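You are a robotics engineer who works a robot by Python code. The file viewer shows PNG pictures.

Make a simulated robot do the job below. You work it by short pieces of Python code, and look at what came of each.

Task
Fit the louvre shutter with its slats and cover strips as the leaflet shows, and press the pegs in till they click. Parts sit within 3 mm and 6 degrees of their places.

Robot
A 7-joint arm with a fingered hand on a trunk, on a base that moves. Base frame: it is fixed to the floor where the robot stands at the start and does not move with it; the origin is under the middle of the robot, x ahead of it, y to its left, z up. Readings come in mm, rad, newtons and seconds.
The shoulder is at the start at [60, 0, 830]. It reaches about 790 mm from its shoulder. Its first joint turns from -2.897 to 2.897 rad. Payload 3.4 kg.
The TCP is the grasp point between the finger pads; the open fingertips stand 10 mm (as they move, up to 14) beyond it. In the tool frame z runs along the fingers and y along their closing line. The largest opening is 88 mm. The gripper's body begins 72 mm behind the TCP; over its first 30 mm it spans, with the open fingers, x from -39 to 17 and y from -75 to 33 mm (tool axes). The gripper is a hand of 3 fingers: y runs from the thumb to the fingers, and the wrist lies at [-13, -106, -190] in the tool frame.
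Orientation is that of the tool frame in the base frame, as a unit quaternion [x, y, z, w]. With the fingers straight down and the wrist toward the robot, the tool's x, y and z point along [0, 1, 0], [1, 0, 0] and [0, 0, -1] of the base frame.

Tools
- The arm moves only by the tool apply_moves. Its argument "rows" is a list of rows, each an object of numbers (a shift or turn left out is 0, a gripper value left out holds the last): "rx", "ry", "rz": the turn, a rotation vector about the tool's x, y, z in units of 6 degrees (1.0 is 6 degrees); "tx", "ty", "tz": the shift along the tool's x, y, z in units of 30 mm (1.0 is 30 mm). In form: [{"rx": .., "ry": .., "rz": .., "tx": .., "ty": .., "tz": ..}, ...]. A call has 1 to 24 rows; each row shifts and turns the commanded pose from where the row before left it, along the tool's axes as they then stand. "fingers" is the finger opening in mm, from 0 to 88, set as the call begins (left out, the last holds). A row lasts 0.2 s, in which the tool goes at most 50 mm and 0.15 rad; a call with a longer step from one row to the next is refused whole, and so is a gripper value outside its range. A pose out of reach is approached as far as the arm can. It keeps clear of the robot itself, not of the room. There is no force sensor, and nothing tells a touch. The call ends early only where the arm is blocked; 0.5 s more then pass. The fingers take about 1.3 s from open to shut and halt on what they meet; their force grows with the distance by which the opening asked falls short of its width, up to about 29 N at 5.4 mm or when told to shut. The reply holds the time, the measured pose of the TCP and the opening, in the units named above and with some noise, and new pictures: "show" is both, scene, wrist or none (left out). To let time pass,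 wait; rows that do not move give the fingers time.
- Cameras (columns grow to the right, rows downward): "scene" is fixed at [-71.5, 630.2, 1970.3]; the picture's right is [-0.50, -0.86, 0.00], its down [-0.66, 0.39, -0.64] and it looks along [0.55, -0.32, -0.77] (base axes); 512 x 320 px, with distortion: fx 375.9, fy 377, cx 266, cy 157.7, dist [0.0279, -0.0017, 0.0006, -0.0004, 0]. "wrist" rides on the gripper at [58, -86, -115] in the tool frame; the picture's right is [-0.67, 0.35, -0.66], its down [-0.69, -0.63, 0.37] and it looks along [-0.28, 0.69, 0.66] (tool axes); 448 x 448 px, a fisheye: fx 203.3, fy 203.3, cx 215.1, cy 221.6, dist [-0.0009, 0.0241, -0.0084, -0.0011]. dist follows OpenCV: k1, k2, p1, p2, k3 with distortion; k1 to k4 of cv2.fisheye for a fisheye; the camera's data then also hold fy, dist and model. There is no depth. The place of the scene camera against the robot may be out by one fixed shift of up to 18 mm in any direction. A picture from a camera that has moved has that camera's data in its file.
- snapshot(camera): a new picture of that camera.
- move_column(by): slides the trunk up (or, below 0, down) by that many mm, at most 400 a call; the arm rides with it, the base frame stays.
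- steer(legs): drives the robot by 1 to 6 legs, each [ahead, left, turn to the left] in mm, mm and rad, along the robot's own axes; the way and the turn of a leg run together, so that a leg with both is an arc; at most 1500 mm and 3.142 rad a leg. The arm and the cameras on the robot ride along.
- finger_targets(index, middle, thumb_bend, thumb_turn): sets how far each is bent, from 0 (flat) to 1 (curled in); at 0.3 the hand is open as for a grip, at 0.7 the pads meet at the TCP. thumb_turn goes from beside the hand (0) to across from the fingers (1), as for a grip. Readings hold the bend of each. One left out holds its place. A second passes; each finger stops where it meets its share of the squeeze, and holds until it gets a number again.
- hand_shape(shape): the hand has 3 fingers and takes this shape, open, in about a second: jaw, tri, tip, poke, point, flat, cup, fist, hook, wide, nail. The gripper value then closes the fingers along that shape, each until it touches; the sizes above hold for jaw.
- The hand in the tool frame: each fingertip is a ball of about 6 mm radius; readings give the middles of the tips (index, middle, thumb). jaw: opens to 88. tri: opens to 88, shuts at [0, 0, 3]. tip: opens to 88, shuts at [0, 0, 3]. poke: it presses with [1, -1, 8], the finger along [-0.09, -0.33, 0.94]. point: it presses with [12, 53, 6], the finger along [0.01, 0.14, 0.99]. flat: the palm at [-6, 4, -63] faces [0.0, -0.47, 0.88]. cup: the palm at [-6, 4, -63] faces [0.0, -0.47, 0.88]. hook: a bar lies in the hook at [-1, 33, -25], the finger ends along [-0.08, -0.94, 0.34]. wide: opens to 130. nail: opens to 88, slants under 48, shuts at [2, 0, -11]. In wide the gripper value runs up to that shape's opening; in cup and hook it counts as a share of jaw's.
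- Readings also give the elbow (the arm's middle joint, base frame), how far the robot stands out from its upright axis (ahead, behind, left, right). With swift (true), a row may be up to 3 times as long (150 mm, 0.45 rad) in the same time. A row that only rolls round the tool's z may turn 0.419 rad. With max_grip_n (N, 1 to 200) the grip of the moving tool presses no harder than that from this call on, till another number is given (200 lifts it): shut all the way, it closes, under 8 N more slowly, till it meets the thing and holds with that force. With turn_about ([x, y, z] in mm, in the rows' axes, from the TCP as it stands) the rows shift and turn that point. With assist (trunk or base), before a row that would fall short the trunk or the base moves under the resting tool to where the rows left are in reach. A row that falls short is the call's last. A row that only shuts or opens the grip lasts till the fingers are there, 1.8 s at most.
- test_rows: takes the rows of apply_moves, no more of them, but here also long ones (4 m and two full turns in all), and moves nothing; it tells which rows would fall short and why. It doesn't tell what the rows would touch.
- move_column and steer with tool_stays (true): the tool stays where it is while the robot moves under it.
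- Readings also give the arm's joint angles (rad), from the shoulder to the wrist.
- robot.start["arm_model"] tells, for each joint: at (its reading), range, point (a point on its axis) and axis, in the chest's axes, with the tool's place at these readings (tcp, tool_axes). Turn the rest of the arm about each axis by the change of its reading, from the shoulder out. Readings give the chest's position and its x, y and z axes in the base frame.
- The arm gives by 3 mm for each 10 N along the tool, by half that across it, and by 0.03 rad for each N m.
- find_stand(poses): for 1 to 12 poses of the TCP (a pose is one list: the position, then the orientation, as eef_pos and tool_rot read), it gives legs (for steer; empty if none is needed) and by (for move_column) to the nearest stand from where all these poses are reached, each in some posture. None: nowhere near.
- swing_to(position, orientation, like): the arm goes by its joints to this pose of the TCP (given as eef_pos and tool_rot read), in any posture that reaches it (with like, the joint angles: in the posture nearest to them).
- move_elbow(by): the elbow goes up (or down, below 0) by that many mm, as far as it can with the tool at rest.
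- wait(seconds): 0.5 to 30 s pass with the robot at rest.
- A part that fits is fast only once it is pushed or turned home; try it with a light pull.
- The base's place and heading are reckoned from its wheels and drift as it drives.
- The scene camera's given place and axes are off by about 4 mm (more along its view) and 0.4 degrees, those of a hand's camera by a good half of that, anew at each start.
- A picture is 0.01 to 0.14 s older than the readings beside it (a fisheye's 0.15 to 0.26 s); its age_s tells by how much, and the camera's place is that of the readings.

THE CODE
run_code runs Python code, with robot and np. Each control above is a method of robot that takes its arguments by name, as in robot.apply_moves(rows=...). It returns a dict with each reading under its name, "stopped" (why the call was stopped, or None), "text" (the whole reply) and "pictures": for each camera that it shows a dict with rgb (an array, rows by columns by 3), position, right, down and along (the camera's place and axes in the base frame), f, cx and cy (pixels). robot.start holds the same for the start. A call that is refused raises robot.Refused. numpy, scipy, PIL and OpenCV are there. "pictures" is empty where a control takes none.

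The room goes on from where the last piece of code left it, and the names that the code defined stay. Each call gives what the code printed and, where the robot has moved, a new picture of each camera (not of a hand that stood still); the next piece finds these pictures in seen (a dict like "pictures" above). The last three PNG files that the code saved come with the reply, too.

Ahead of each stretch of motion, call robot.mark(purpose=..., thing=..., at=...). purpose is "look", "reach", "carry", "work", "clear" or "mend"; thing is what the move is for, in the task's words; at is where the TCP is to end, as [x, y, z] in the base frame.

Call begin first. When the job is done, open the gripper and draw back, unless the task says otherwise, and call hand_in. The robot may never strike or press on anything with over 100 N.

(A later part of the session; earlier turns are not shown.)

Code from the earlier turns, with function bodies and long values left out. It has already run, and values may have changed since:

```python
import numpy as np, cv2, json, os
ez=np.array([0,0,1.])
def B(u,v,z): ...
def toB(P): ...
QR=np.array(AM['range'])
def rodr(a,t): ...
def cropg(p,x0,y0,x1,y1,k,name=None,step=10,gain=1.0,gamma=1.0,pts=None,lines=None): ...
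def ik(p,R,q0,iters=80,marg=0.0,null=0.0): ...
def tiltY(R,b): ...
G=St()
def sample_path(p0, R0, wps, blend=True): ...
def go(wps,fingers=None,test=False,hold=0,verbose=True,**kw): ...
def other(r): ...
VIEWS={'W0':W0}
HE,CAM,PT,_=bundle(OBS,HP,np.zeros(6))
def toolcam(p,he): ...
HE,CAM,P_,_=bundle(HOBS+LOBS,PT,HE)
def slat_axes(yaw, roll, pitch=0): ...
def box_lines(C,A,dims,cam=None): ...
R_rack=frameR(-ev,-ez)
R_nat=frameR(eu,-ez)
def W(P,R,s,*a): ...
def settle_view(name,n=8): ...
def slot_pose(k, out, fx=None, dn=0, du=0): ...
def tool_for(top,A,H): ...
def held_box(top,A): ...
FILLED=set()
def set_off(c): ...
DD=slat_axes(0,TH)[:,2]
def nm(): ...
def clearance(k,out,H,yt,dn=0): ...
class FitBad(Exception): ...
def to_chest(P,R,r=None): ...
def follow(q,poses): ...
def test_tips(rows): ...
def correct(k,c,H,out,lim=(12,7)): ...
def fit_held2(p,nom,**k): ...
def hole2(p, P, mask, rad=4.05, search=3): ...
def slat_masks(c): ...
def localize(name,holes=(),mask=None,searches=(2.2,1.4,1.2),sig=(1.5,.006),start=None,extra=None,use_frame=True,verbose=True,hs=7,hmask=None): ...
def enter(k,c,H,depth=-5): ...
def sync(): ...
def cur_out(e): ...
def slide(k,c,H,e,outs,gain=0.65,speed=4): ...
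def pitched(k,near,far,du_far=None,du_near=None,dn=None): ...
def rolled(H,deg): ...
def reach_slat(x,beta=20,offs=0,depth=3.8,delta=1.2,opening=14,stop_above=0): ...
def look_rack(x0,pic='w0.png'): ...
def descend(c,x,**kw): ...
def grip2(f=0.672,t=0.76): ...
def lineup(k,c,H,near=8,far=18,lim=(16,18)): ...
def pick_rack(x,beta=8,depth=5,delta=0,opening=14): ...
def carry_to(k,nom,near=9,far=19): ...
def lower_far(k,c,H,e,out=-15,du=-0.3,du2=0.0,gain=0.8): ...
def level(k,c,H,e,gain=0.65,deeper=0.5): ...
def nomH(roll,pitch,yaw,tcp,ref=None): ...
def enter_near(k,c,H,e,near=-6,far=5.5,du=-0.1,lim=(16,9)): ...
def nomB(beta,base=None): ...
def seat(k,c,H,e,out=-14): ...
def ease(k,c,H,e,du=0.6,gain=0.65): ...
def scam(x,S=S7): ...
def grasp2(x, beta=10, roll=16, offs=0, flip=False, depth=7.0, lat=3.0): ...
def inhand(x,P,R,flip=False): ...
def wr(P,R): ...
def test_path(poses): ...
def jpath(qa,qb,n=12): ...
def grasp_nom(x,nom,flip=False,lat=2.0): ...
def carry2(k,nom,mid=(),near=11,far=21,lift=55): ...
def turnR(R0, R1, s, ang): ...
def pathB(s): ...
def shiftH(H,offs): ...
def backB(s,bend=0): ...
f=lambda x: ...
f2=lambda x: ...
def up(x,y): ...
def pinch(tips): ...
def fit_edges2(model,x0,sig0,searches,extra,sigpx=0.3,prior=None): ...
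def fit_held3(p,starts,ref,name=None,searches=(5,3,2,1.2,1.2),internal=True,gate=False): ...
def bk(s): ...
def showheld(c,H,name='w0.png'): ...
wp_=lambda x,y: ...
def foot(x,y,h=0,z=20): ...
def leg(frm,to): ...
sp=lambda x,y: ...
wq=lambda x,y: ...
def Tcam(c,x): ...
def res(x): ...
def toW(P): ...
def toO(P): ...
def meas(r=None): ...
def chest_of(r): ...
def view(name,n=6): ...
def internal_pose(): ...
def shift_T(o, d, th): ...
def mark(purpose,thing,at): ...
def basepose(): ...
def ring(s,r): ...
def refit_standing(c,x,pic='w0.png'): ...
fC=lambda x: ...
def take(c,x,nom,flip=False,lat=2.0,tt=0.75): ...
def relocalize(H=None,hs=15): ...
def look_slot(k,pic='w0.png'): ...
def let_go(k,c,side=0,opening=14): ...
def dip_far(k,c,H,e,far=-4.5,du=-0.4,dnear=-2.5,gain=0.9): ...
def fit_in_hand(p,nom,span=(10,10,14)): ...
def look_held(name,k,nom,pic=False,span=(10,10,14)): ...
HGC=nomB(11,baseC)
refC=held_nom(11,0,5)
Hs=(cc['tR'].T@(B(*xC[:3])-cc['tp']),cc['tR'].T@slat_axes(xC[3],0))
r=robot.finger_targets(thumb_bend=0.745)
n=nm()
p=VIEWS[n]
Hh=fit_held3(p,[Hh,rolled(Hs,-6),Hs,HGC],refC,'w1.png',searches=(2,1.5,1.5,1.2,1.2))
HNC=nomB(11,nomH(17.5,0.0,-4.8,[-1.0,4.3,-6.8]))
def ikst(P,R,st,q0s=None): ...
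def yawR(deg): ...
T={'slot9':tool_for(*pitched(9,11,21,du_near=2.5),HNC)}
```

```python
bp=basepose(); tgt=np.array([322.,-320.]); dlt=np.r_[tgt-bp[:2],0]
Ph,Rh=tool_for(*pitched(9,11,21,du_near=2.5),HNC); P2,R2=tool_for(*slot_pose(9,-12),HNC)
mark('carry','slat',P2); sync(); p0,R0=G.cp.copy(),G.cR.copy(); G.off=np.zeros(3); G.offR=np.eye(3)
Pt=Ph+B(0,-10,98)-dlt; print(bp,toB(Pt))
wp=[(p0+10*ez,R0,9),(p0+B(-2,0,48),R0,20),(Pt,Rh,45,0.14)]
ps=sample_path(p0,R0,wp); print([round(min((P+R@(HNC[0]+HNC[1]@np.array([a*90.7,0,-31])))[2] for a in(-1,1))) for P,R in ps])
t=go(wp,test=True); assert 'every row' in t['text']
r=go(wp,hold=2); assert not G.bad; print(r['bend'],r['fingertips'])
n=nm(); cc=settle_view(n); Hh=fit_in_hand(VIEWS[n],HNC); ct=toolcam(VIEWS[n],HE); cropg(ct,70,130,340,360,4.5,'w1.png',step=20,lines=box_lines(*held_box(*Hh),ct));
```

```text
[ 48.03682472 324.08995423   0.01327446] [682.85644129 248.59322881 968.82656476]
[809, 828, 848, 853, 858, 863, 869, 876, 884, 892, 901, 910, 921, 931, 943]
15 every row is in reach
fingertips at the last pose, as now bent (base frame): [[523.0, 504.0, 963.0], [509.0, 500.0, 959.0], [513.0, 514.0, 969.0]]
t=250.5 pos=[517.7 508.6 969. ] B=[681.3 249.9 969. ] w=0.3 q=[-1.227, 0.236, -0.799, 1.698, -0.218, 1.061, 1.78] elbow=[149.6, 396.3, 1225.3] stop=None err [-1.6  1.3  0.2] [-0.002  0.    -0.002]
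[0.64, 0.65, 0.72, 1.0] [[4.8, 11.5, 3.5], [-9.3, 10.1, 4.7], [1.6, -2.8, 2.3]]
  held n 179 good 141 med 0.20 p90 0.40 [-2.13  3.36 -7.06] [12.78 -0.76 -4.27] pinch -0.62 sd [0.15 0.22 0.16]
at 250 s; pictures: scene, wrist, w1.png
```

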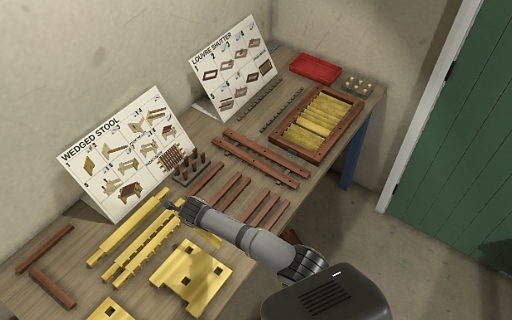

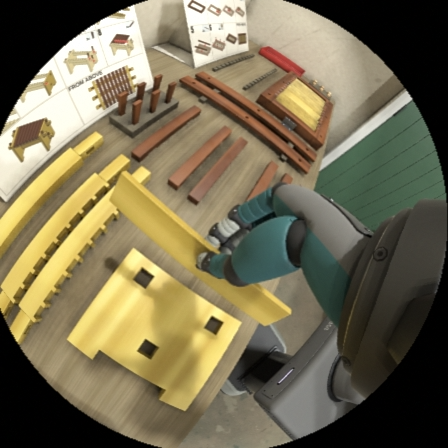

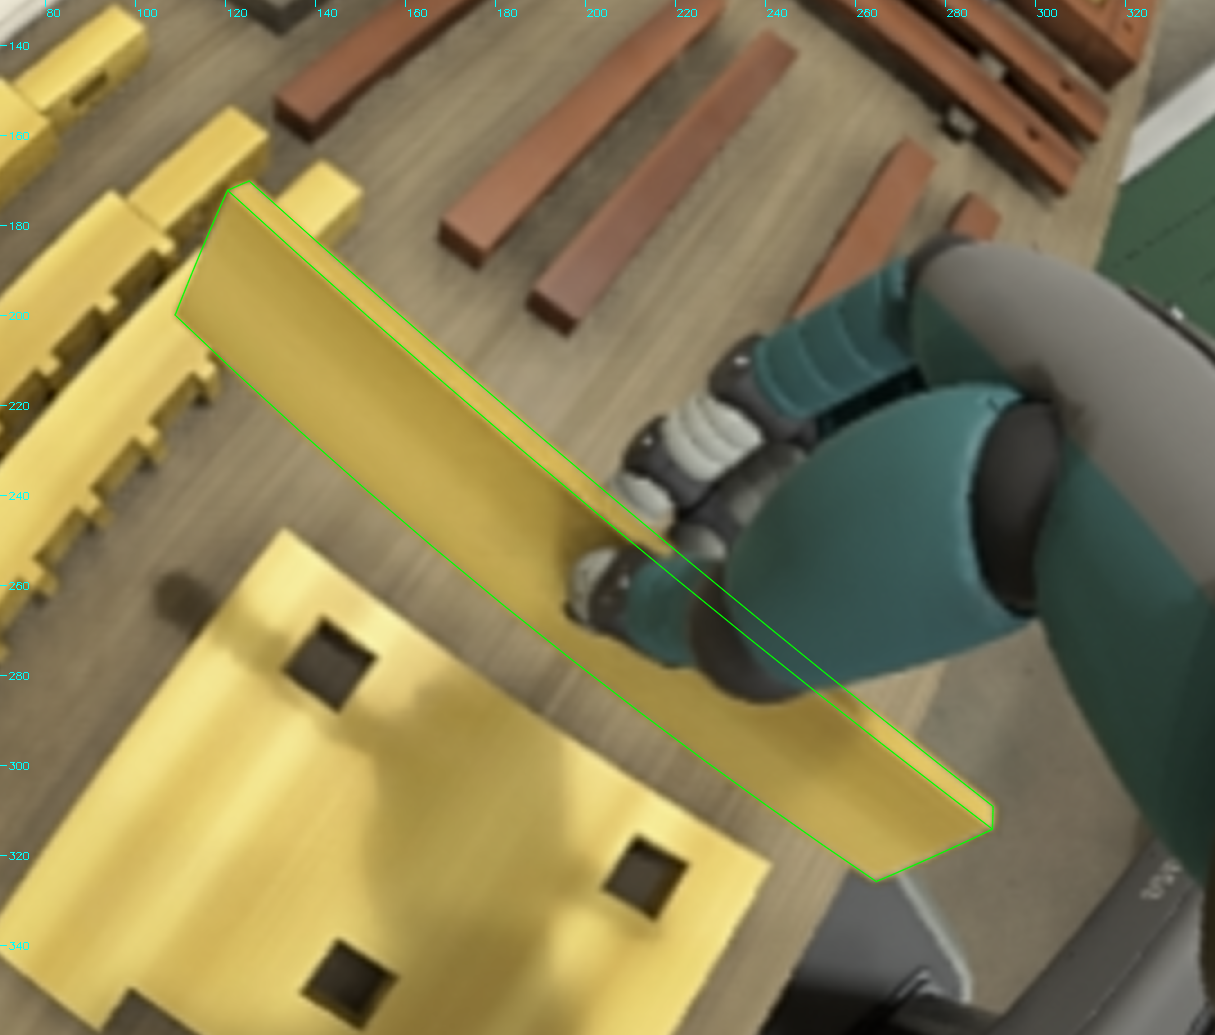

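```python
bp=basepose(); l1=leg(bp,(46,-324)); l1[2]=-float(bp[2]); l2=[277.,3.,0.]; print(bp,l1,l2)
r=other(robot.steer(legs=[l1,l2])); print(basepose())
assert not r['stopped']
r=other(robot.move_column(by=-62)); G.cp,G.cR=internal_pose(); print(basepose(),toB(G.cp))
```

```text
[ 47.53663701 323.7902673    0.01327446] [-10.135316337301582, -647.7127967157669, -0.013274461951323126] [277.0, 3.0, 0.0]
t: 255.7
eef_pos: [779.9, -166.5, 968.8]
tool_rot: [0.959, 0.205, 0.098, -0.172]
width: 0.3
shape: fingers
bend: [0.64, 0.65, 0.72, 1.0]
fingertips: [[4.8, 11.5, 3.5], [-9.3, 10.1, 4.7], [1.6, -2.8, 2.3]]
joint angles: [-1.227, 0.236, -0.799, 1.696, -0.218, 1.061, 1.778]
elbow: [419.0, -273.0, 1227.0]
trunk travel left (down, up): [-453.0, 137.0]
robot x, y, heading: [310.1, -348.5, 0.001]
stands out: [496.0, 277.0, 268.0, 270.0]
chest position: [308.5, -343.9, 979.9]
chest axes: [[1.0, -0.0031, 0.0009], [0.0031, 1.0, -0.0009], [-0.0009, 0.0009, 1.0]]
[ 315.41714247 -346.377566     -0.00372602]
t: 257.0
eef_pos: [779.1, -167.2, 906.8]
tool_rot: [0.959, 0.204, 0.098, -0.172]
width: 0.3
shape: fingers
bend: [0.64, 0.65, 0.72, 1.0]
fingertips: [[4.8, 11.5, 3.5], [-9.3, 10.1, 4.7], [1.6, -2.8, 2.3]]
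joint angles: [-1.232, 0.232, -0.803, 1.696, -0.22, 1.063, 1.778]
elbow: [422.0, -273.9, 1165.0]
trunk travel left (down, up): [-391.0, 199.0]
robot x, y, heading: [309.9, -348.6, 0.001]
stands out: [496.0, 277.0, 268.0, 270.0]
chest position: [308.2, -345.7, 917.2]
chest axes: [[1.0, -0.003, 0.0004], [0.003, 1.0, -0.0009], [-0.0004, 0.0009, 1.0]]
[ 315.11601567 -348.17737784   -0.00362602] [ 648.00306423 -479.64160999  906.59430734]
at 257 s; pictures: scene, wrist
```

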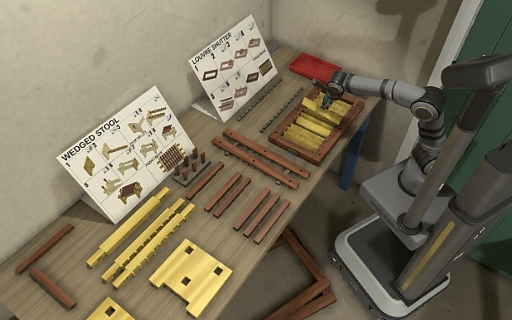

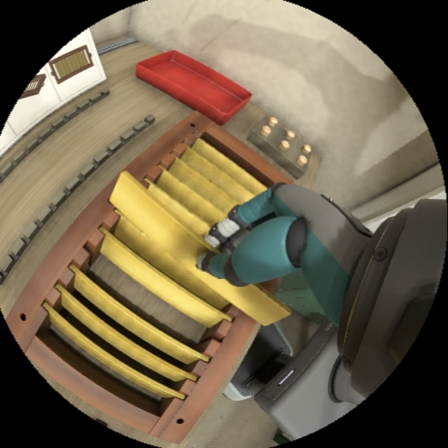

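```python
c,H,d,th=relocalize(Hh)
```

```text
held n 172 good 128 med 0.19 p90 0.40 [-2.85  4.05 -7.16] [15.03 -0.38 -4.8 ] pinch -0.00 sd [0.16 0.22 0.18]
coarse [ 1.596  6.    13.5    0.008]
loc W110 n 172 med 0.10 ['NL', 'FR'] [-0.13 -0.11 -0.07 -0.03] d [ 4.32 11.34  3.05] [1.4 3.9 2. ] sd [0.19 0.15 0.09]
drift [ 4.3 11.3  0. ] 0.002
at 257 s; pictures: w0.png
```

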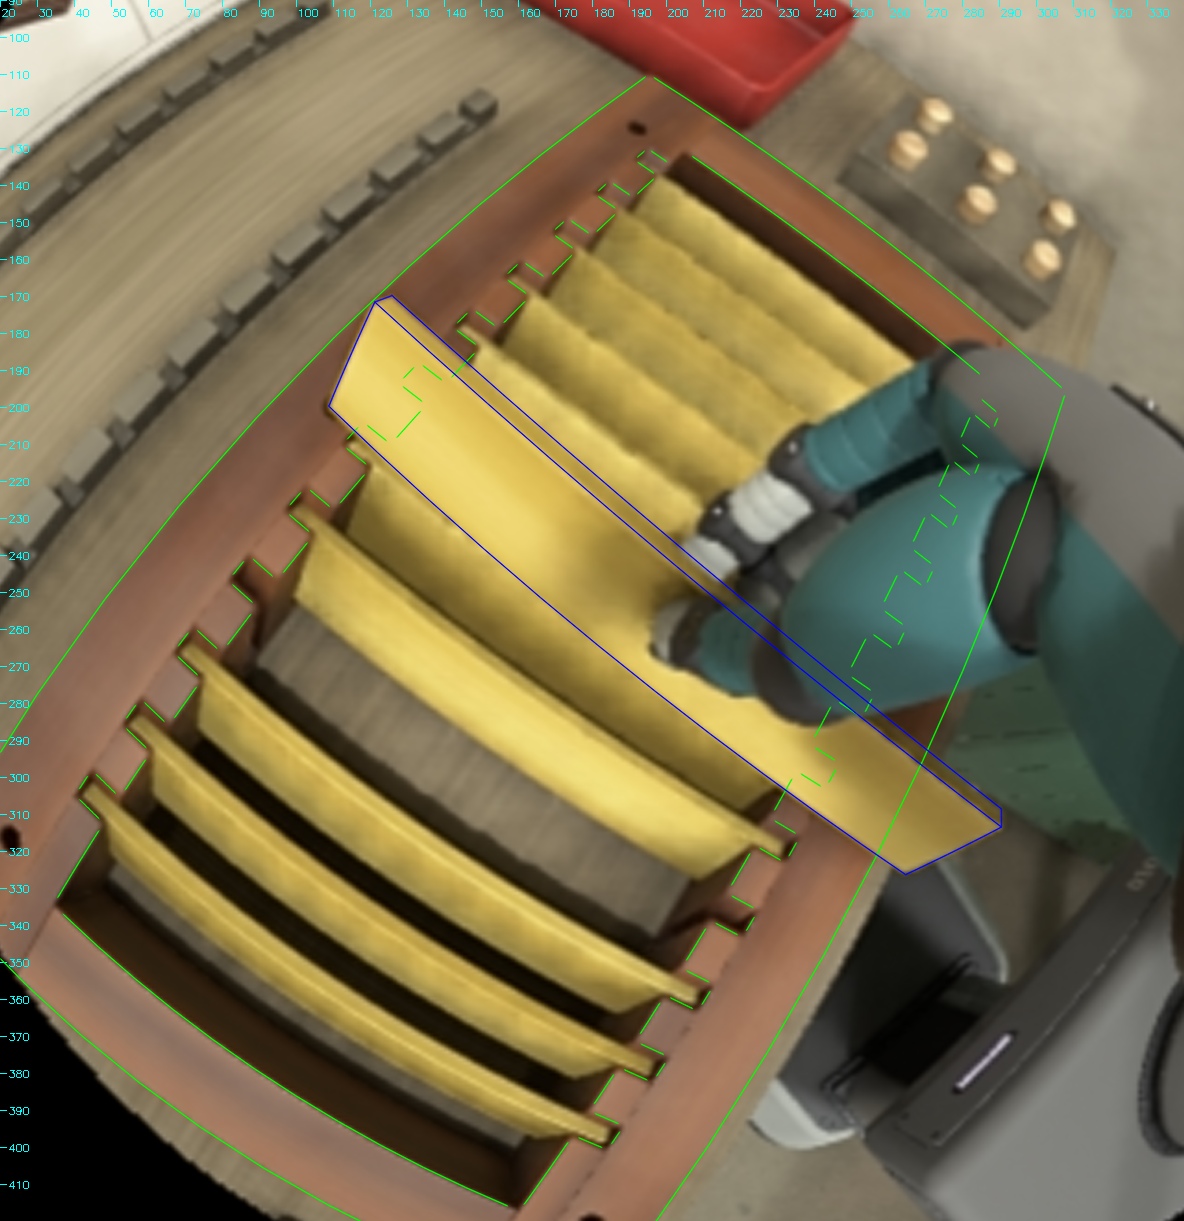

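```python
shift_T(c['tp'],d,th); print(basepose()); c0,Rc=chest_of(G.last); sh=c0+Rc@np.array([60.5,0,0]); print(toB(sh))
G.off=np.zeros(3); G.offR=np.eye(3)
Ph,Rh=tool_for(*pitched(9,8,19,du_near=2.5),H); P2,R2=tool_for(*slot_pose(9,-12),H)
print([round(clearance(9,o,H,13),1) for o in (-7,-9,-11,-13,-15)])
mark('carry','slat',P2); r=go([W(Ph+12*DD+6*ez,Rh,25),W(Ph,Rh,9)],hold=3); assert not G.bad
G.loclim=4.5
c,H,e=look_held(nm(),9,H); showheld(c,H)
```

```text
[ 314.73261712 -337.00670402   -0.00162753]
[ 202.86961414 -461.82624031  917.2242    ]
[np.float64(3.3), np.float64(2.0), np.float64(0.7), np.float64(-0.6), np.float64(-1.9)]
t=258.4 pos=[ 787.4 -127.4  866.3] B=[ 664.9 -440.7  866.3] w=0.3 q=[-1.201, 0.323, -0.747, 1.721, -0.12, 0.949, 1.768] elbow=[431.8, -254.2, 1157.0] stop=None err [-0.1 -1.  -2. ] [-0.002 -0.003  0.002]
  held n 174 good 121 med 0.20 p90 0.51 [-2.85  4.08 -7.08] [14.93 -0.38 -4.76] pinch 0.03 sd [0.16 0.22 0.18]
held n 126 med 0.10 p90 0.41 tcp in slat [-3.1   3.94 -6.91] roll,pitch,yaw [14.1  -0.06 -4.91]
  held n 175 good 115 med 0.20 p90 0.49 [-2.87  4.08 -7.08] [14.92 -0.36 -4.78] pinch 0.03 sd [0.16 0.22 0.18]
  held n 174 good 116 med 0.20 p90 0.50 [-2.86  4.08 -7.07] [14.95 -0.37 -4.77] pinch 0.03 sd [0.16 0.22 0.18]
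  held n 174 good 118 med 0.20 p90 0.50 [-2.89  4.1  -7.06] [14.95 -0.34 -4.8 ] pinch 0.04 sd [0.16 0.23 0.17]
  held n 174 good 117 med 0.20 p90 0.50 [-2.85  4.08 -7.08] [14.94 -0.37 -4.77] pinch 0.03 sd [0.16 0.21 0.18]
Traceback (most recent call last):
  File "code183", line 7, in <module>
    c,H,e=look_held(nm(),9,H); showheld(c,H)
          ~~~~~~~~~^^^^^^^^^^
  File "code170", line 8, in look_held
    c=settle_view(name); p=VIEWS[name]; H=fit_in_hand(p,nom,span)
                                          ~~~~~~~~~~~^^^^^^^^^^^^
  File "code170", line 6, in fit_in_hand
    except FitBad: return fit_held3(p,[H0,rolled(nom,5),rolled(nom,-5)],G.ref,gate=True)
                          ~~~~~~~~~^^^^^^^^^^^^^^^^^^^^^^^^^^^^^^^^^^^^^^^^^^^^^^^^^^^^^
  File "code141", line 25, in fit_held3
    cropg(ct,70,130,340,360,4.5,'bad.png',step=20,lines=box_lines(*held_box(*best[1]),ct)); raise FitBad('in-hand fit poor')
                                                                                            ^^^^^^^^^^^^^^^^^^^^^^^^^^^^^^^^
FitBad: in-hand fit poor
at 258 s; pictures: scene, wrist, bad.png
```

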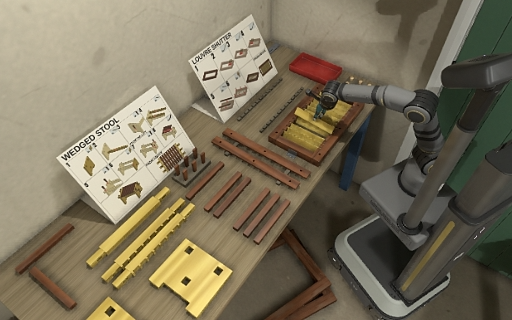

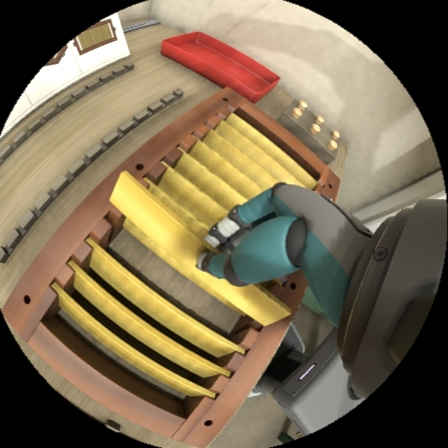

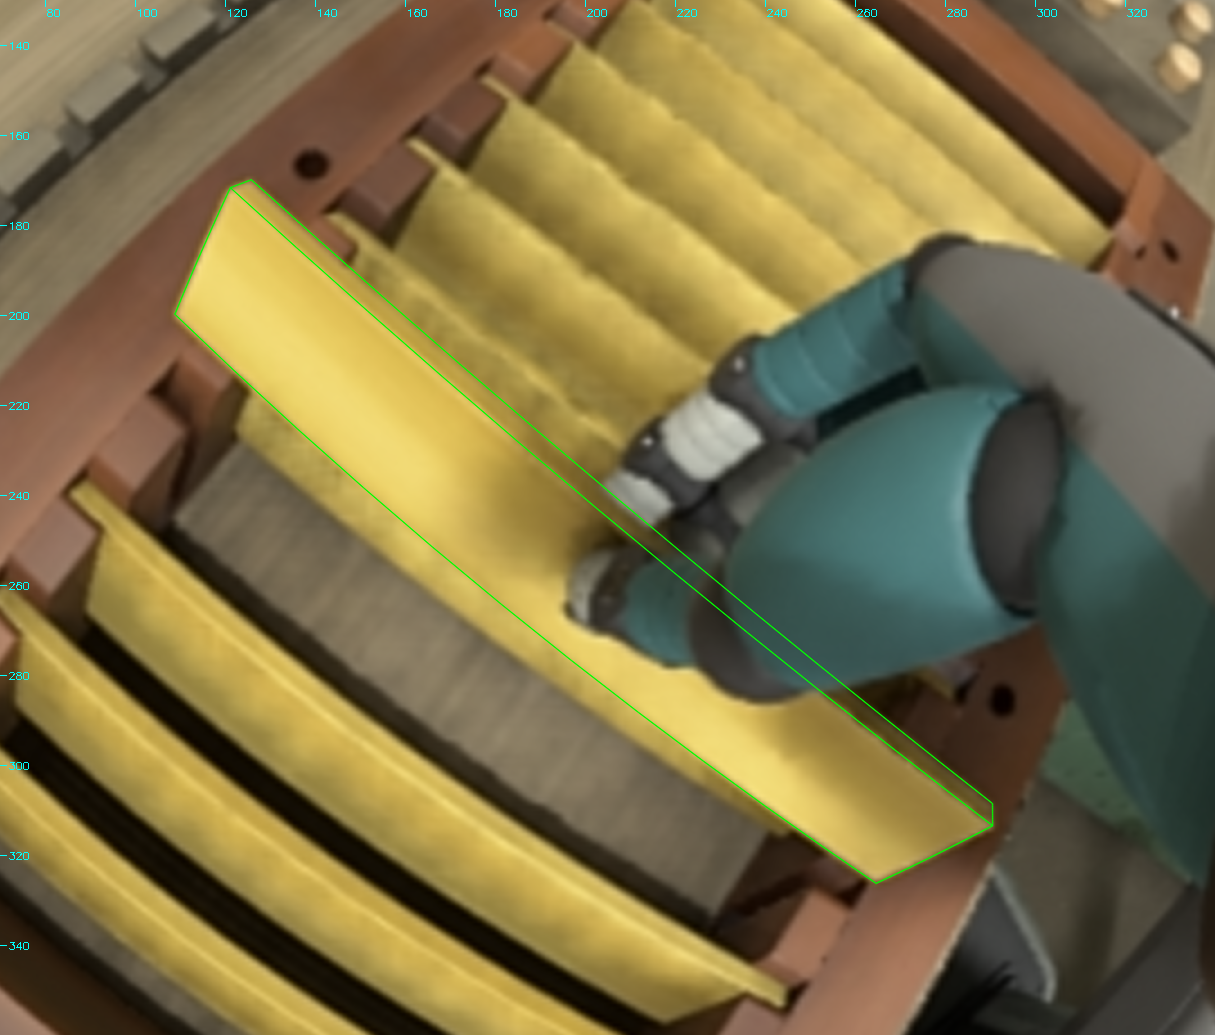

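```python
def fit_in_hand(p,nom,span=(10,10,14)):
    try: return fit_held3(p,[nom],G.ref,searches=(3,2,1.5,1.2,1.2),gate=True,internal=False)
    except FitBad: pass
    H0=fit_held2(p,nom,span=span,ref=G.ref,gate=False)
    try: return fit_held3(p,[H0],G.ref,searches=(1.5,1.2,1.2,1.2),gate=True,internal=False)
    except FitBad: return fit_held3(p,[H0,rolled(nom,5),rolled(nom,-5)],G.ref,gate=True)
c,H,e=look_held(nm(),9,H); showheld(c,H)
```

```text
held n 125 good 102 med 0.10 p90 0.40 [-3.13  3.96 -6.91] [14.13 -0.04 -4.93] pinch -0.06 sd [0.21 0.23 0.19]
loc W112 n 212 med 0.19 ['NL', 'NM', 'NR', 'FL', 'FM', 'FR'] [ 0.   -0.27 -0.03  0.01  0.06  0.11 -0.27 -0.   -0.13  0.33 -0.01  0.03] d [-0.97  0.85  1.01] [ 0.6  2.1 -0.8] sd [0.07 0.07 0.06]
lower edge (du,dn,out): near [1.82 0.12 7.91] far [ 1.54  0.05 18.  ] roll,pitch,yaw [-0.92 -3.19 -0.05]
tips [[4.8, 11.5, 3.5], [-9.3, 10.1, 4.7], [1.6, -2.8, 2.3]] tcp [ 664.16 -439.57  867.91] cmd [ 664.98 -439.67  868.27]
at 258 s; pictures: w0.png
```

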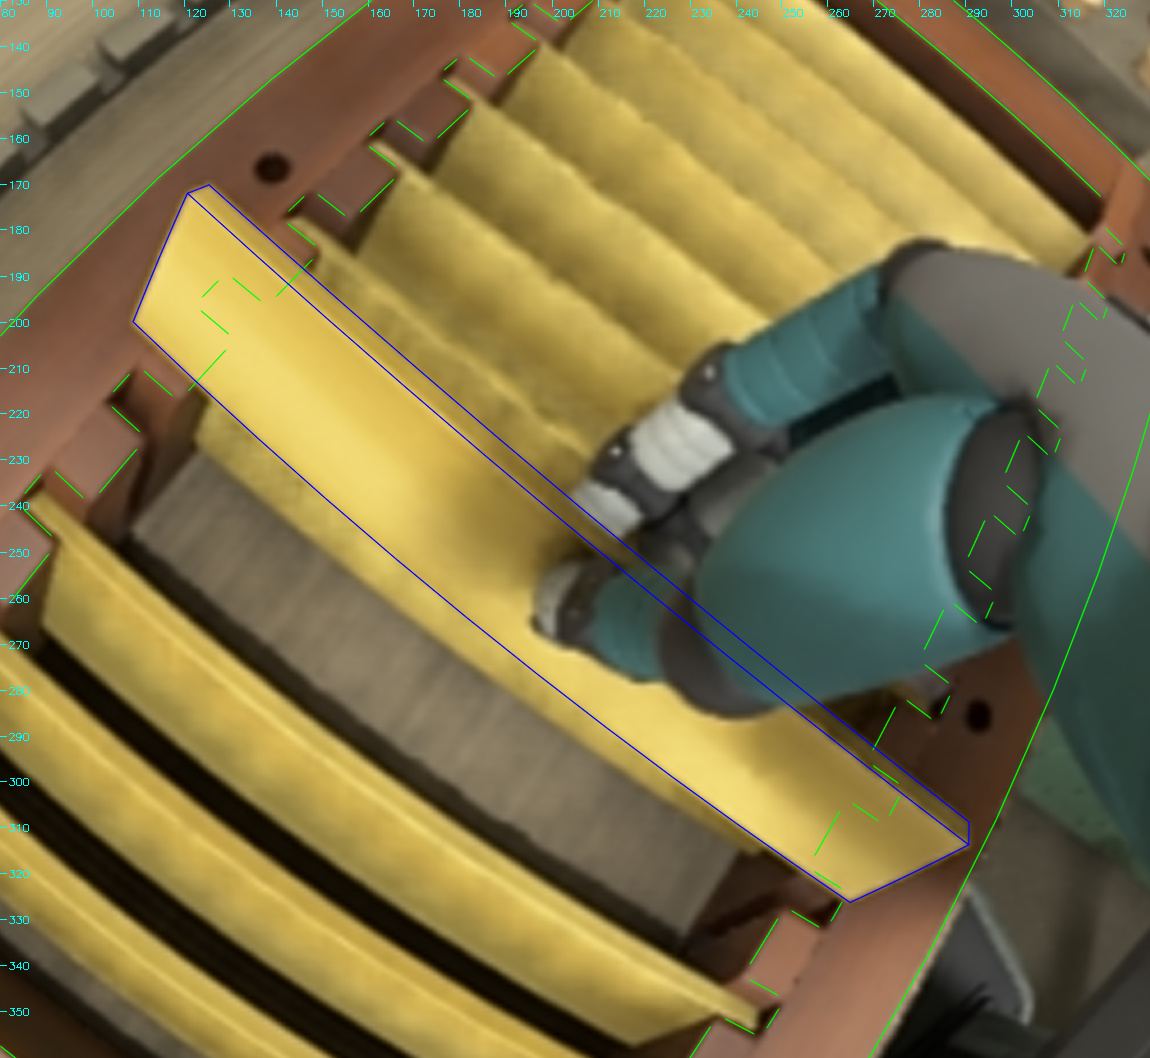

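```python
sync(); set_off(c)
wp=[W(*tool_for(*pitched(9,4,15,du_near=1.8),H),4,0.04),W(*tool_for(*pitched(9,-6,5.5,du_near=1.4),H),3.5,0.03),W(*tool_for(*pitched(9,-6,5.0,du_near=0.4),H),1.5,0.03)]
go(wp,hold=3,verbose=False)
c,H,e=look_held(nm(),9,H); showheld(c,H,'w2.png')
```

```text
held n 127 good 121 med 0.10 p90 0.20 [-2.58  3.87 -7.03] [14.58 -0.47 -4.54] pinch -0.17 sd [0.2  0.23 0.19]
loc W113 n 225 med 0.20 ['NL', 'NR', 'FL', 'FM', 'FR'] [ 0.05 -0.23  0.26  0.44 -0.28 -0.01 -0.17  0.24 -0.08  0.02] d [-0.03  0.89  0.31] [ 1.7  1.5 -0.2] sd [0.07 0.07 0.06]
lower edge (du,dn,out): near [ 0.55  0.71 -6.8 ] far [0.12 0.89 5.72] roll,pitch,yaw [ 0.15 -3.96  0.06]
tips [[4.8, 11.5, 3.5], [-9.3, 10.1, 4.7], [1.6, -2.8, 2.3]] tcp [ 663.04 -431.65  856.89] cmd [ 663.4  -431.96  857.31]
at 260 s; pictures: scene, wrist, w2.png
```

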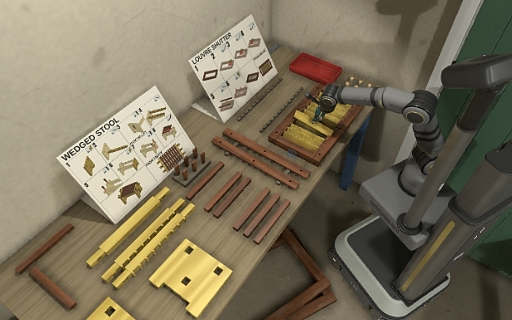

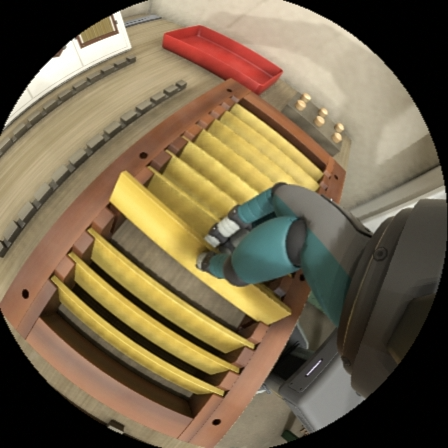

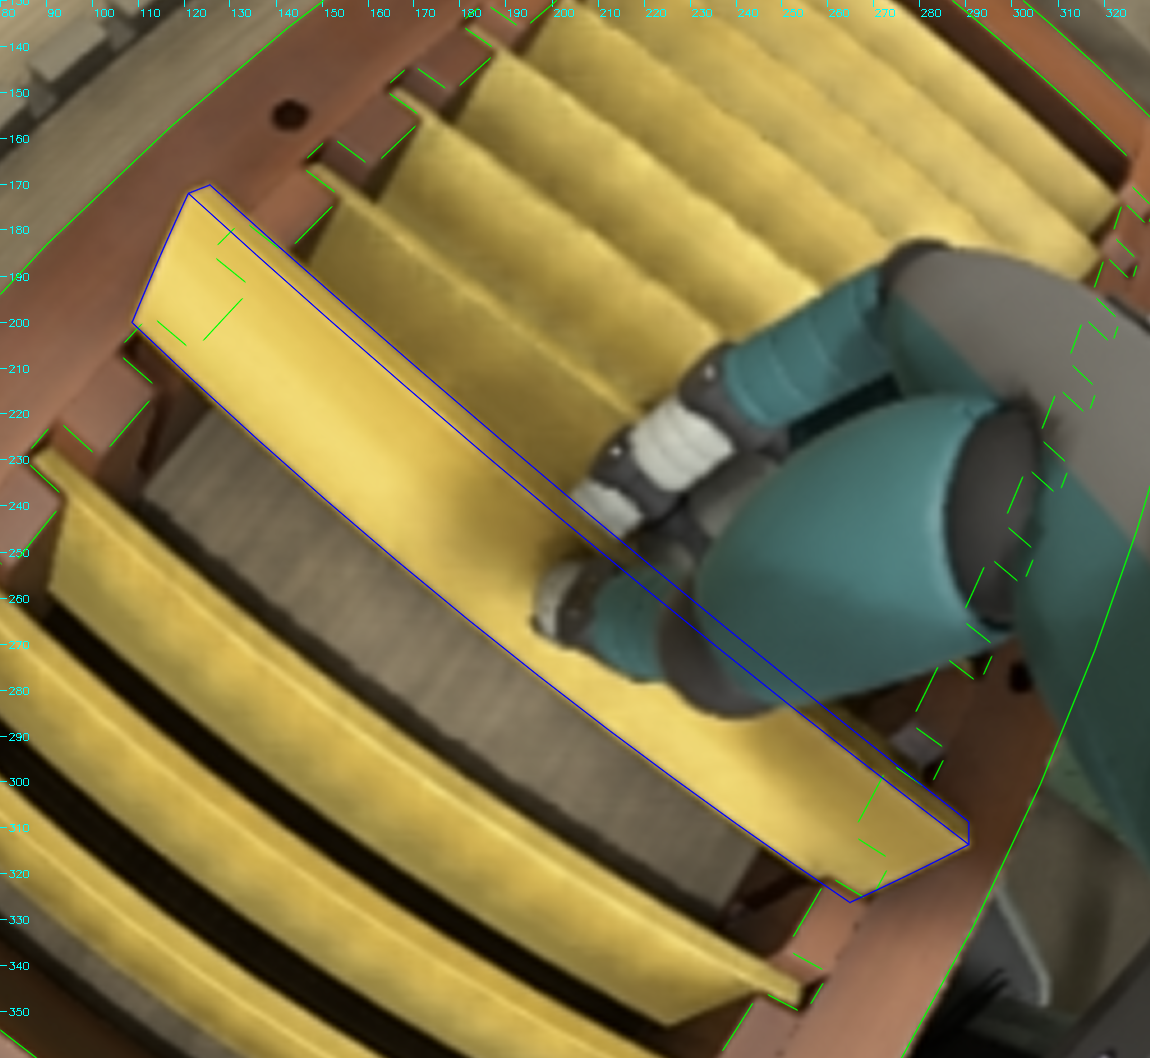

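```python
c,H,e=lower_far(9,c,H,e,out=-11,du=-0.15,du2=0.0,gain=1.0); showheld(c,H,'w1.png'); o=e[0]
if max(o['near'][2],o['far'][2])<-8 and abs(o['near'][2]-o['far'][2])<5.5: c,x=let_go(9,c,side=3); print(FILLED)
```

```text
held n 114 good 109 med 0.10 p90 0.20 [-3.02  3.94 -6.92] [14.39 -0.01 -5.38] pinch -0.08 sd [0.2  0.24 0.2 ]
loc W114 n 224 med 0.19 ['NL', 'NR', 'FL', 'FM', 'FR'] [ 0.03 -0.2   0.11  0.09 -0.26  0.   -0.21  0.23  0.   -0.01] d [-0.9   0.53  0.13] [ 0.8  0.7 -0.9] sd [0.06 0.06 0.05]
lower edge (du,dn,out): near [  0.64   0.96 -10.65] far [  0.63  -0.55 -11.73] roll,pitch,yaw [-0.    0.34 -0.48]
tips [[4.8, 11.5, 3.5], [-9.3, 10.1, 4.7], [1.6, -2.8, 2.3]] tcp [ 664.72 -426.09  848.22] cmd [ 664.71 -426.27  848.8 ]
loc W115 n 196 med 0.19 ['NL', 'NR', 'FL', 'FM', 'FR'] [ 0.06 -0.18  0.32  0.56 -0.49  0.03 -0.25  0.2  -0.01  0.1 ] d [-1.03  0.15 -0.9 ] [-0.3  2.2 -0.2] sd [0.07 0.07 0.06]
slot 9 n 28 med 0.10 out near -34.5 far -34.8 dn -0.00
slot 9 n 61 med 0.30 out near -35.8 far -34.8 dn 0.04
{1, 2, 3, 4, 5, 6, 7, 8, 9, 10, 11, 12}
at 264 s; pictures: scene, wrist, w1.png, w0.png
```

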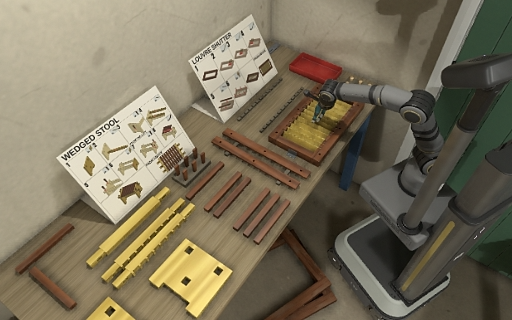

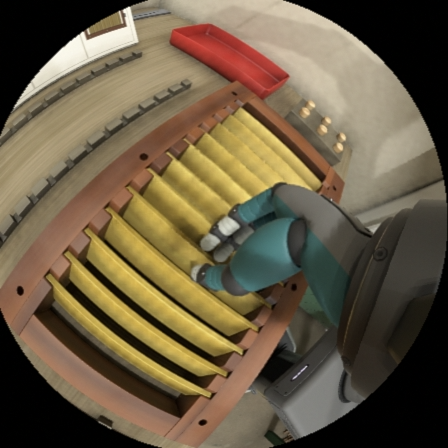

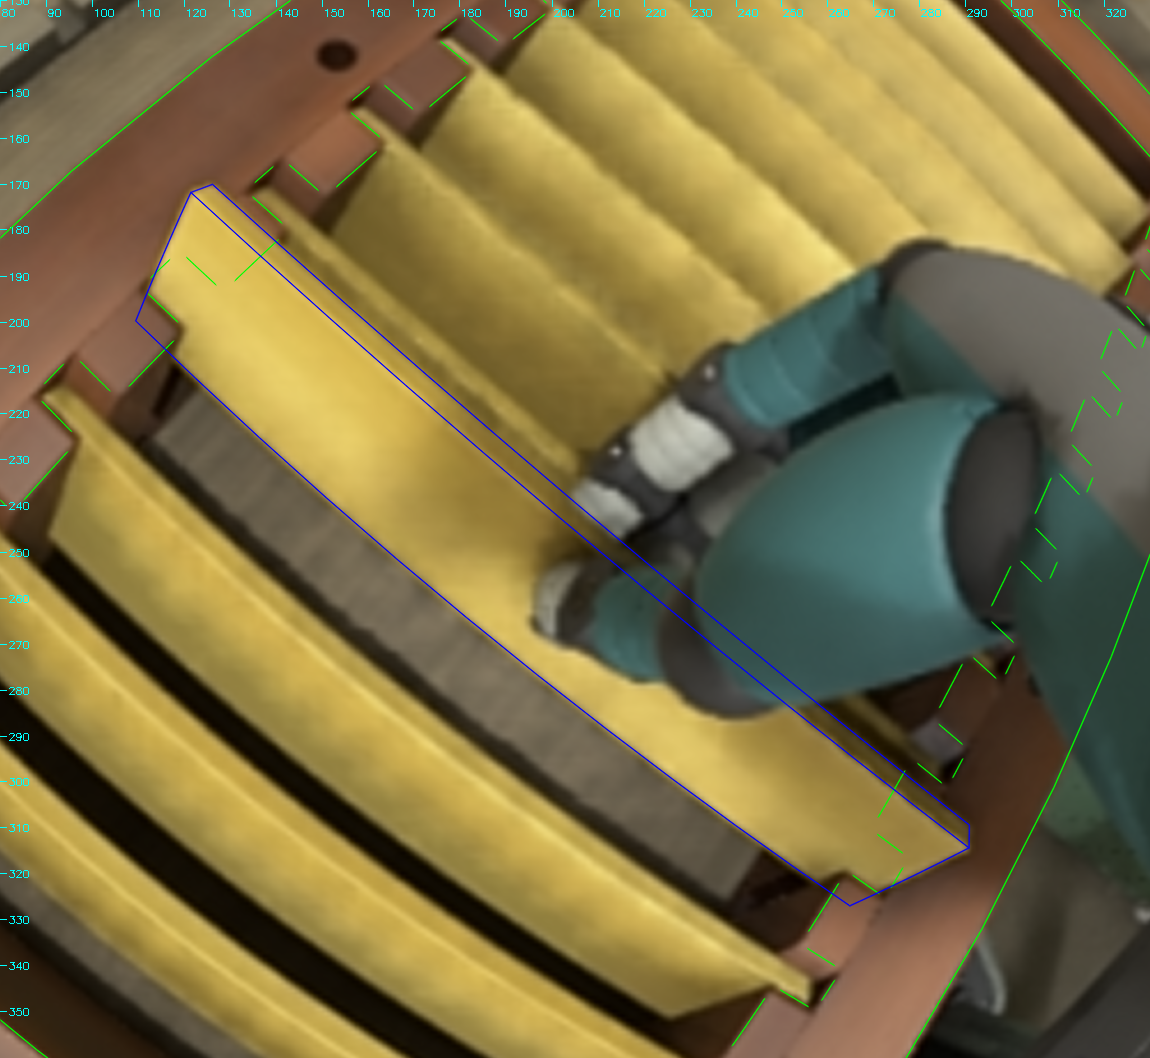

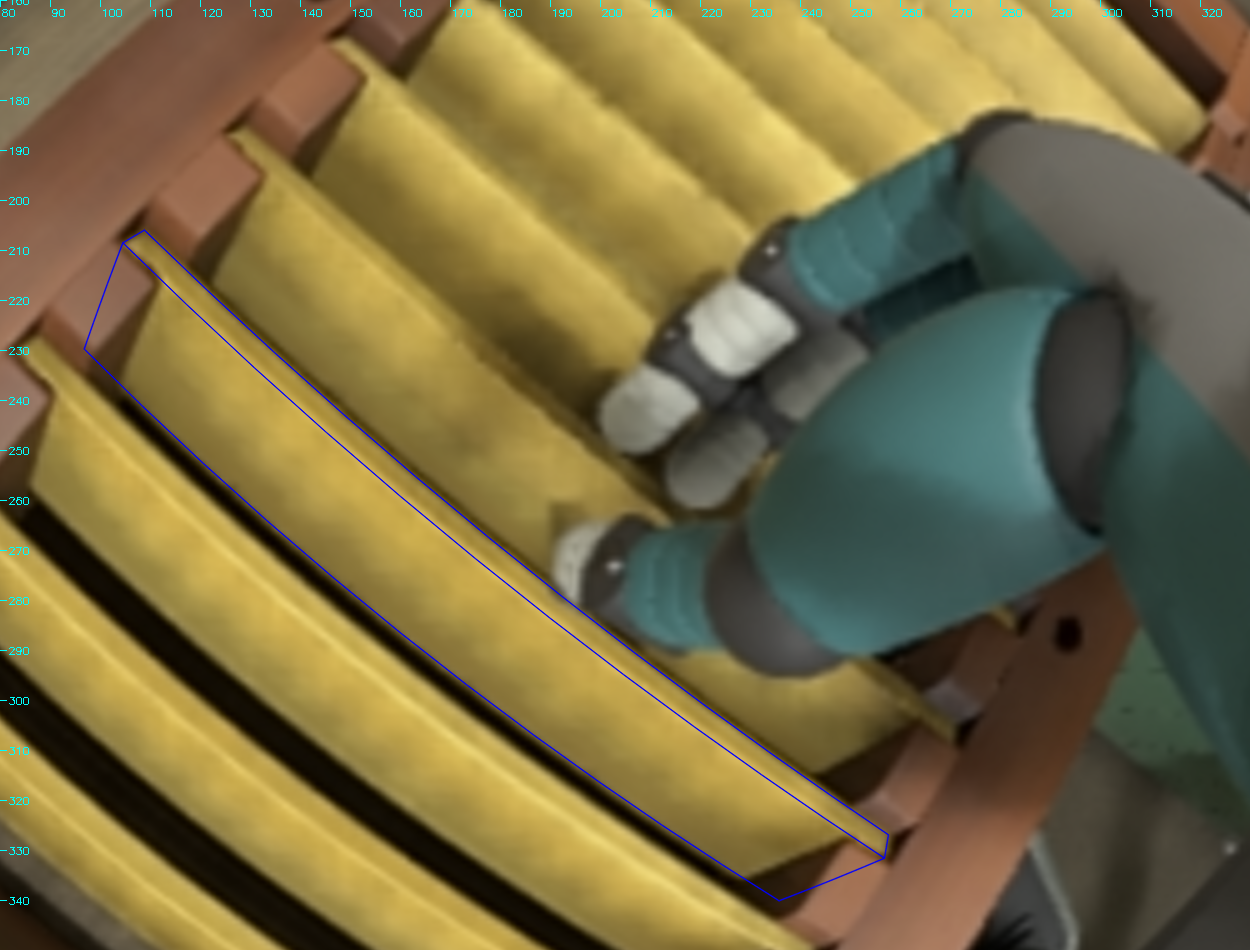

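```python
L=[]
for k in range(1,13):
    t,A=slot_pose(k,-34.7); L.append(([t-A[:,0]*90.7+A[:,1]*2.9,t-A[:,0]*90.7-A[:,1]*2.9,t+A[:,0]*90.7-A[:,1]*2.9,t+A[:,0]*90.7+A[:,1]*2.9],(0,0,255)))
cropg(c,0,80,360,448,3.4,'w1.png',lines=L,step=20)
print({k:(toB(CAM[k]['position']).round(0).tolist()) for k in CAM if k[0]=='W' and int(k[1:].rstrip('a') or 0)>=77})
cropg(CAM['W104'],100,0,260,140,7.5,'w2.png');
```

```text
{'W77': [685.0, -481.0, 1000.0], 'W78': [700.0, 30.0, 948.0], 'W79': [681.0, -314.0, 1017.0], 'W80': [663.0, -294.0, 999.0], 'W81': [670.0, -285.0, 987.0], 'W82': [670.0, -294.0, 999.0], 'W83': [561.0, 37.0, 903.0], 'W84': [557.0, 34.0, 867.0], 'W85': [752.0, -326.0, 993.0], 'W86': [767.0, -323.0, 978.0], 'W87': [765.0, -318.0, 968.0], 'W88': [768.0, -304.0, 951.0], 'W89': [768.0, -314.0, 963.0], 'W90': [720.0, 531.0, 1008.0], 'W91': [864.0, 487.0, 929.0], 'W92': [859.0, 484.0, 895.0], 'W93': [626.0, -360.0, 1070.0], 'W94': [654.0, -351.0, 1009.0], 'W95': [653.0, -351.0, 1006.0], 'W96': [649.0, -344.0, 997.0], 'W97': [658.0, -337.0, 986.0], 'W98': [664.0, -340.0, 995.0], 'W99': [667.0, -338.0, 992.0], 'W100': [666.0, -334.0, 983.0], 'W101': [667.0, -333.0, 983.0], 'W102': [662.0, -333.0, 984.0], 'W103': [662.0, -343.0, 997.0], 'W104': [807.0, 8.0, 1039.0], 'W105': [796.0, 427.0, 947.0], 'W106': [793.0, 426.0, 922.0], 'W107': [793.0, 426.0, 922.0], 'W108': [793.0, 426.0, 922.0], 'W109': [705.0, 296.0, 1113.0], 'W110': [676.0, -422.0, 1054.0], 'W111': [687.0, -400.0, 1014.0], 'W112': [686.0, -399.0, 1015.0], 'W113': [685.0, -393.0, 1004.0], 'W114': [693.0, -386.0, 994.0], 'W115': [692.0, -398.0, 1007.0]}
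at 264 s; pictures: w1.png, w2.png
```

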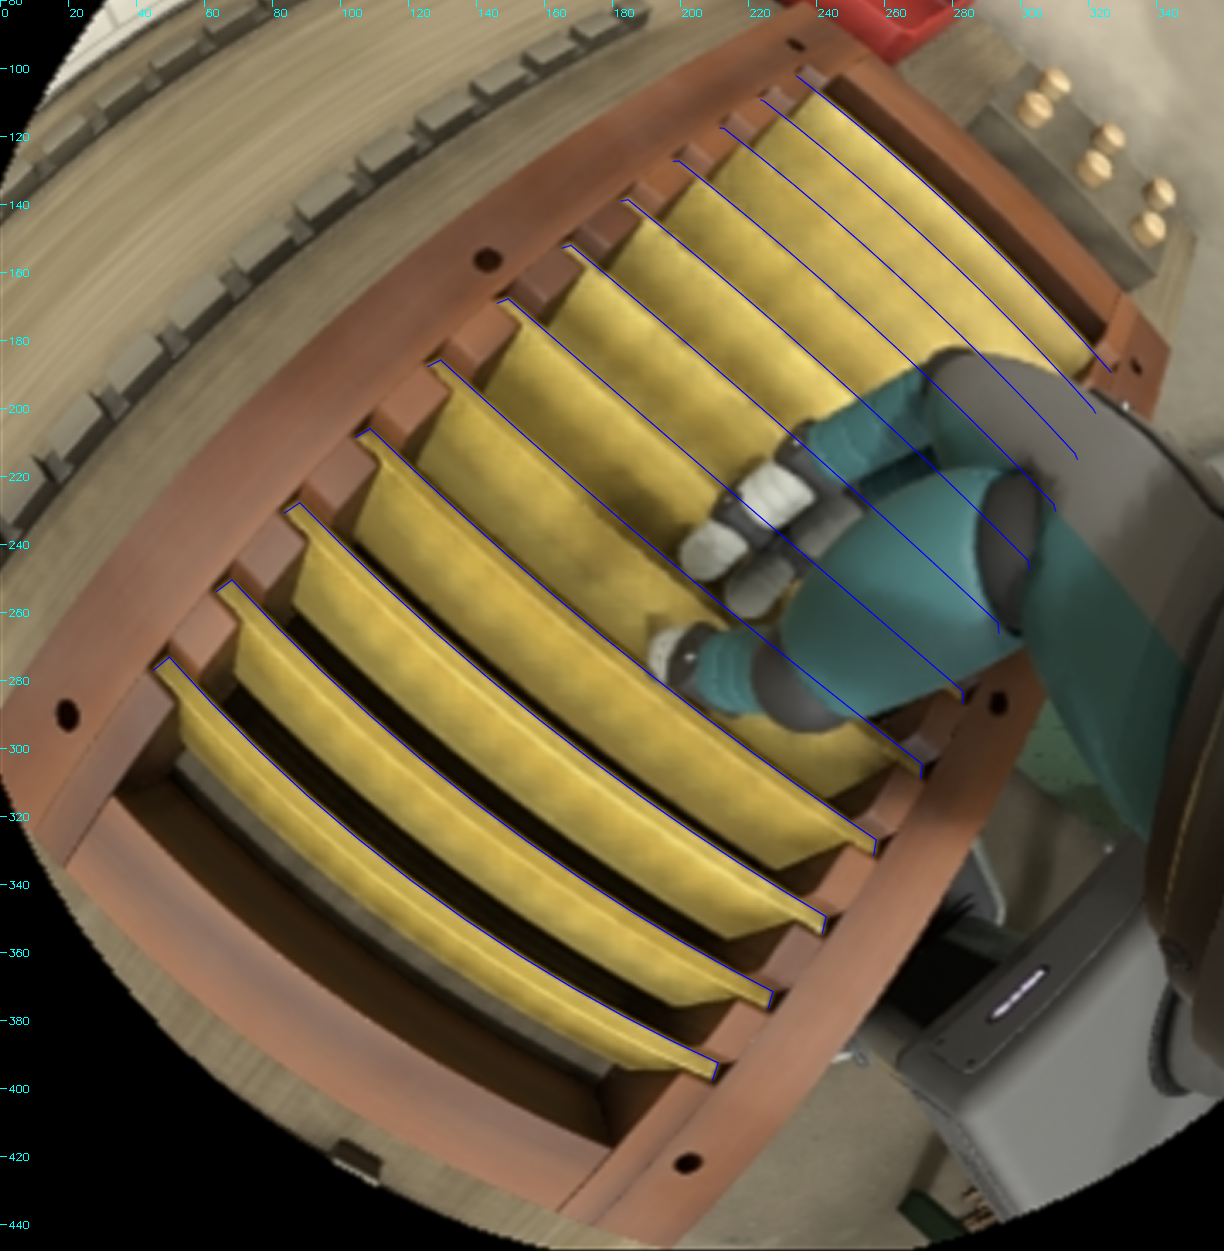

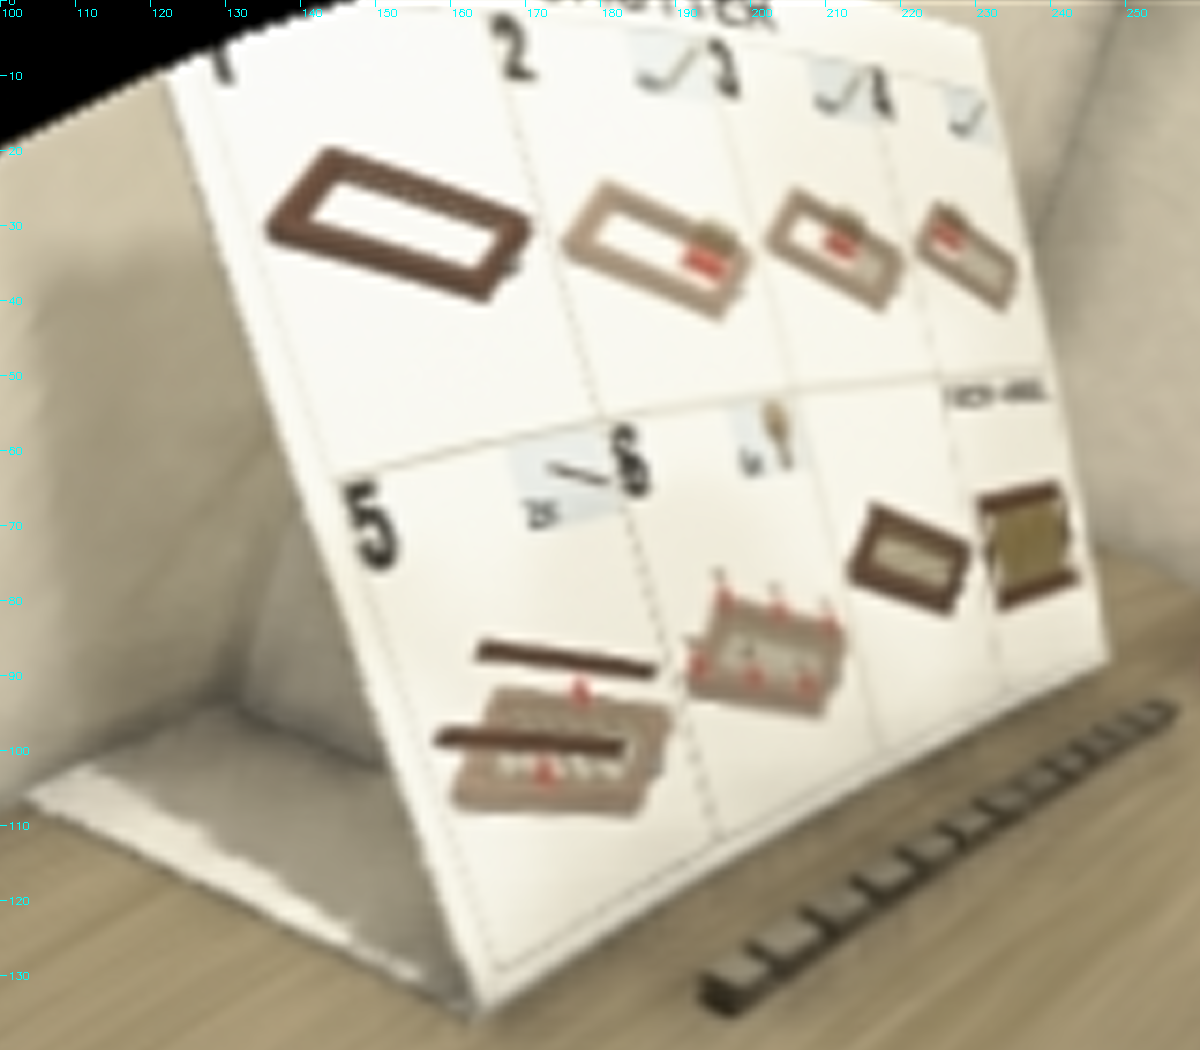

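```python
def strip_box(x):
    # x: u,v,ztop,yaw,L,W,T
    A=slat_axes(x[3],0); return B(*x[:3])-A[:,2]*x[6]/2,A,np.array(x[4:7])
SX2=np.array([757,-206.8,821.6,0.002,410,36,10.]); SX1=np.array([765,-142.2,821.6,-0.006,410,36,10.])
for i,nme in enumerate(('W93','W82','W104')):
    cc=CAM[nme]; L=box_lines(*strip_box(SX2),cc)+box_lines(*strip_box(SX1),cc)
    box={'W93':(0,270,240,448),'W82':(0,250,240,448),'W104':(110,120,350,330)}[nme]
    cropg(cc,*box,5,'w%d.png'%i,lines=L,pts=[PT[k] for k in G.extra_holes])
```

```text
at 264 s; pictures: w0.png, w1.png, w2.png
```

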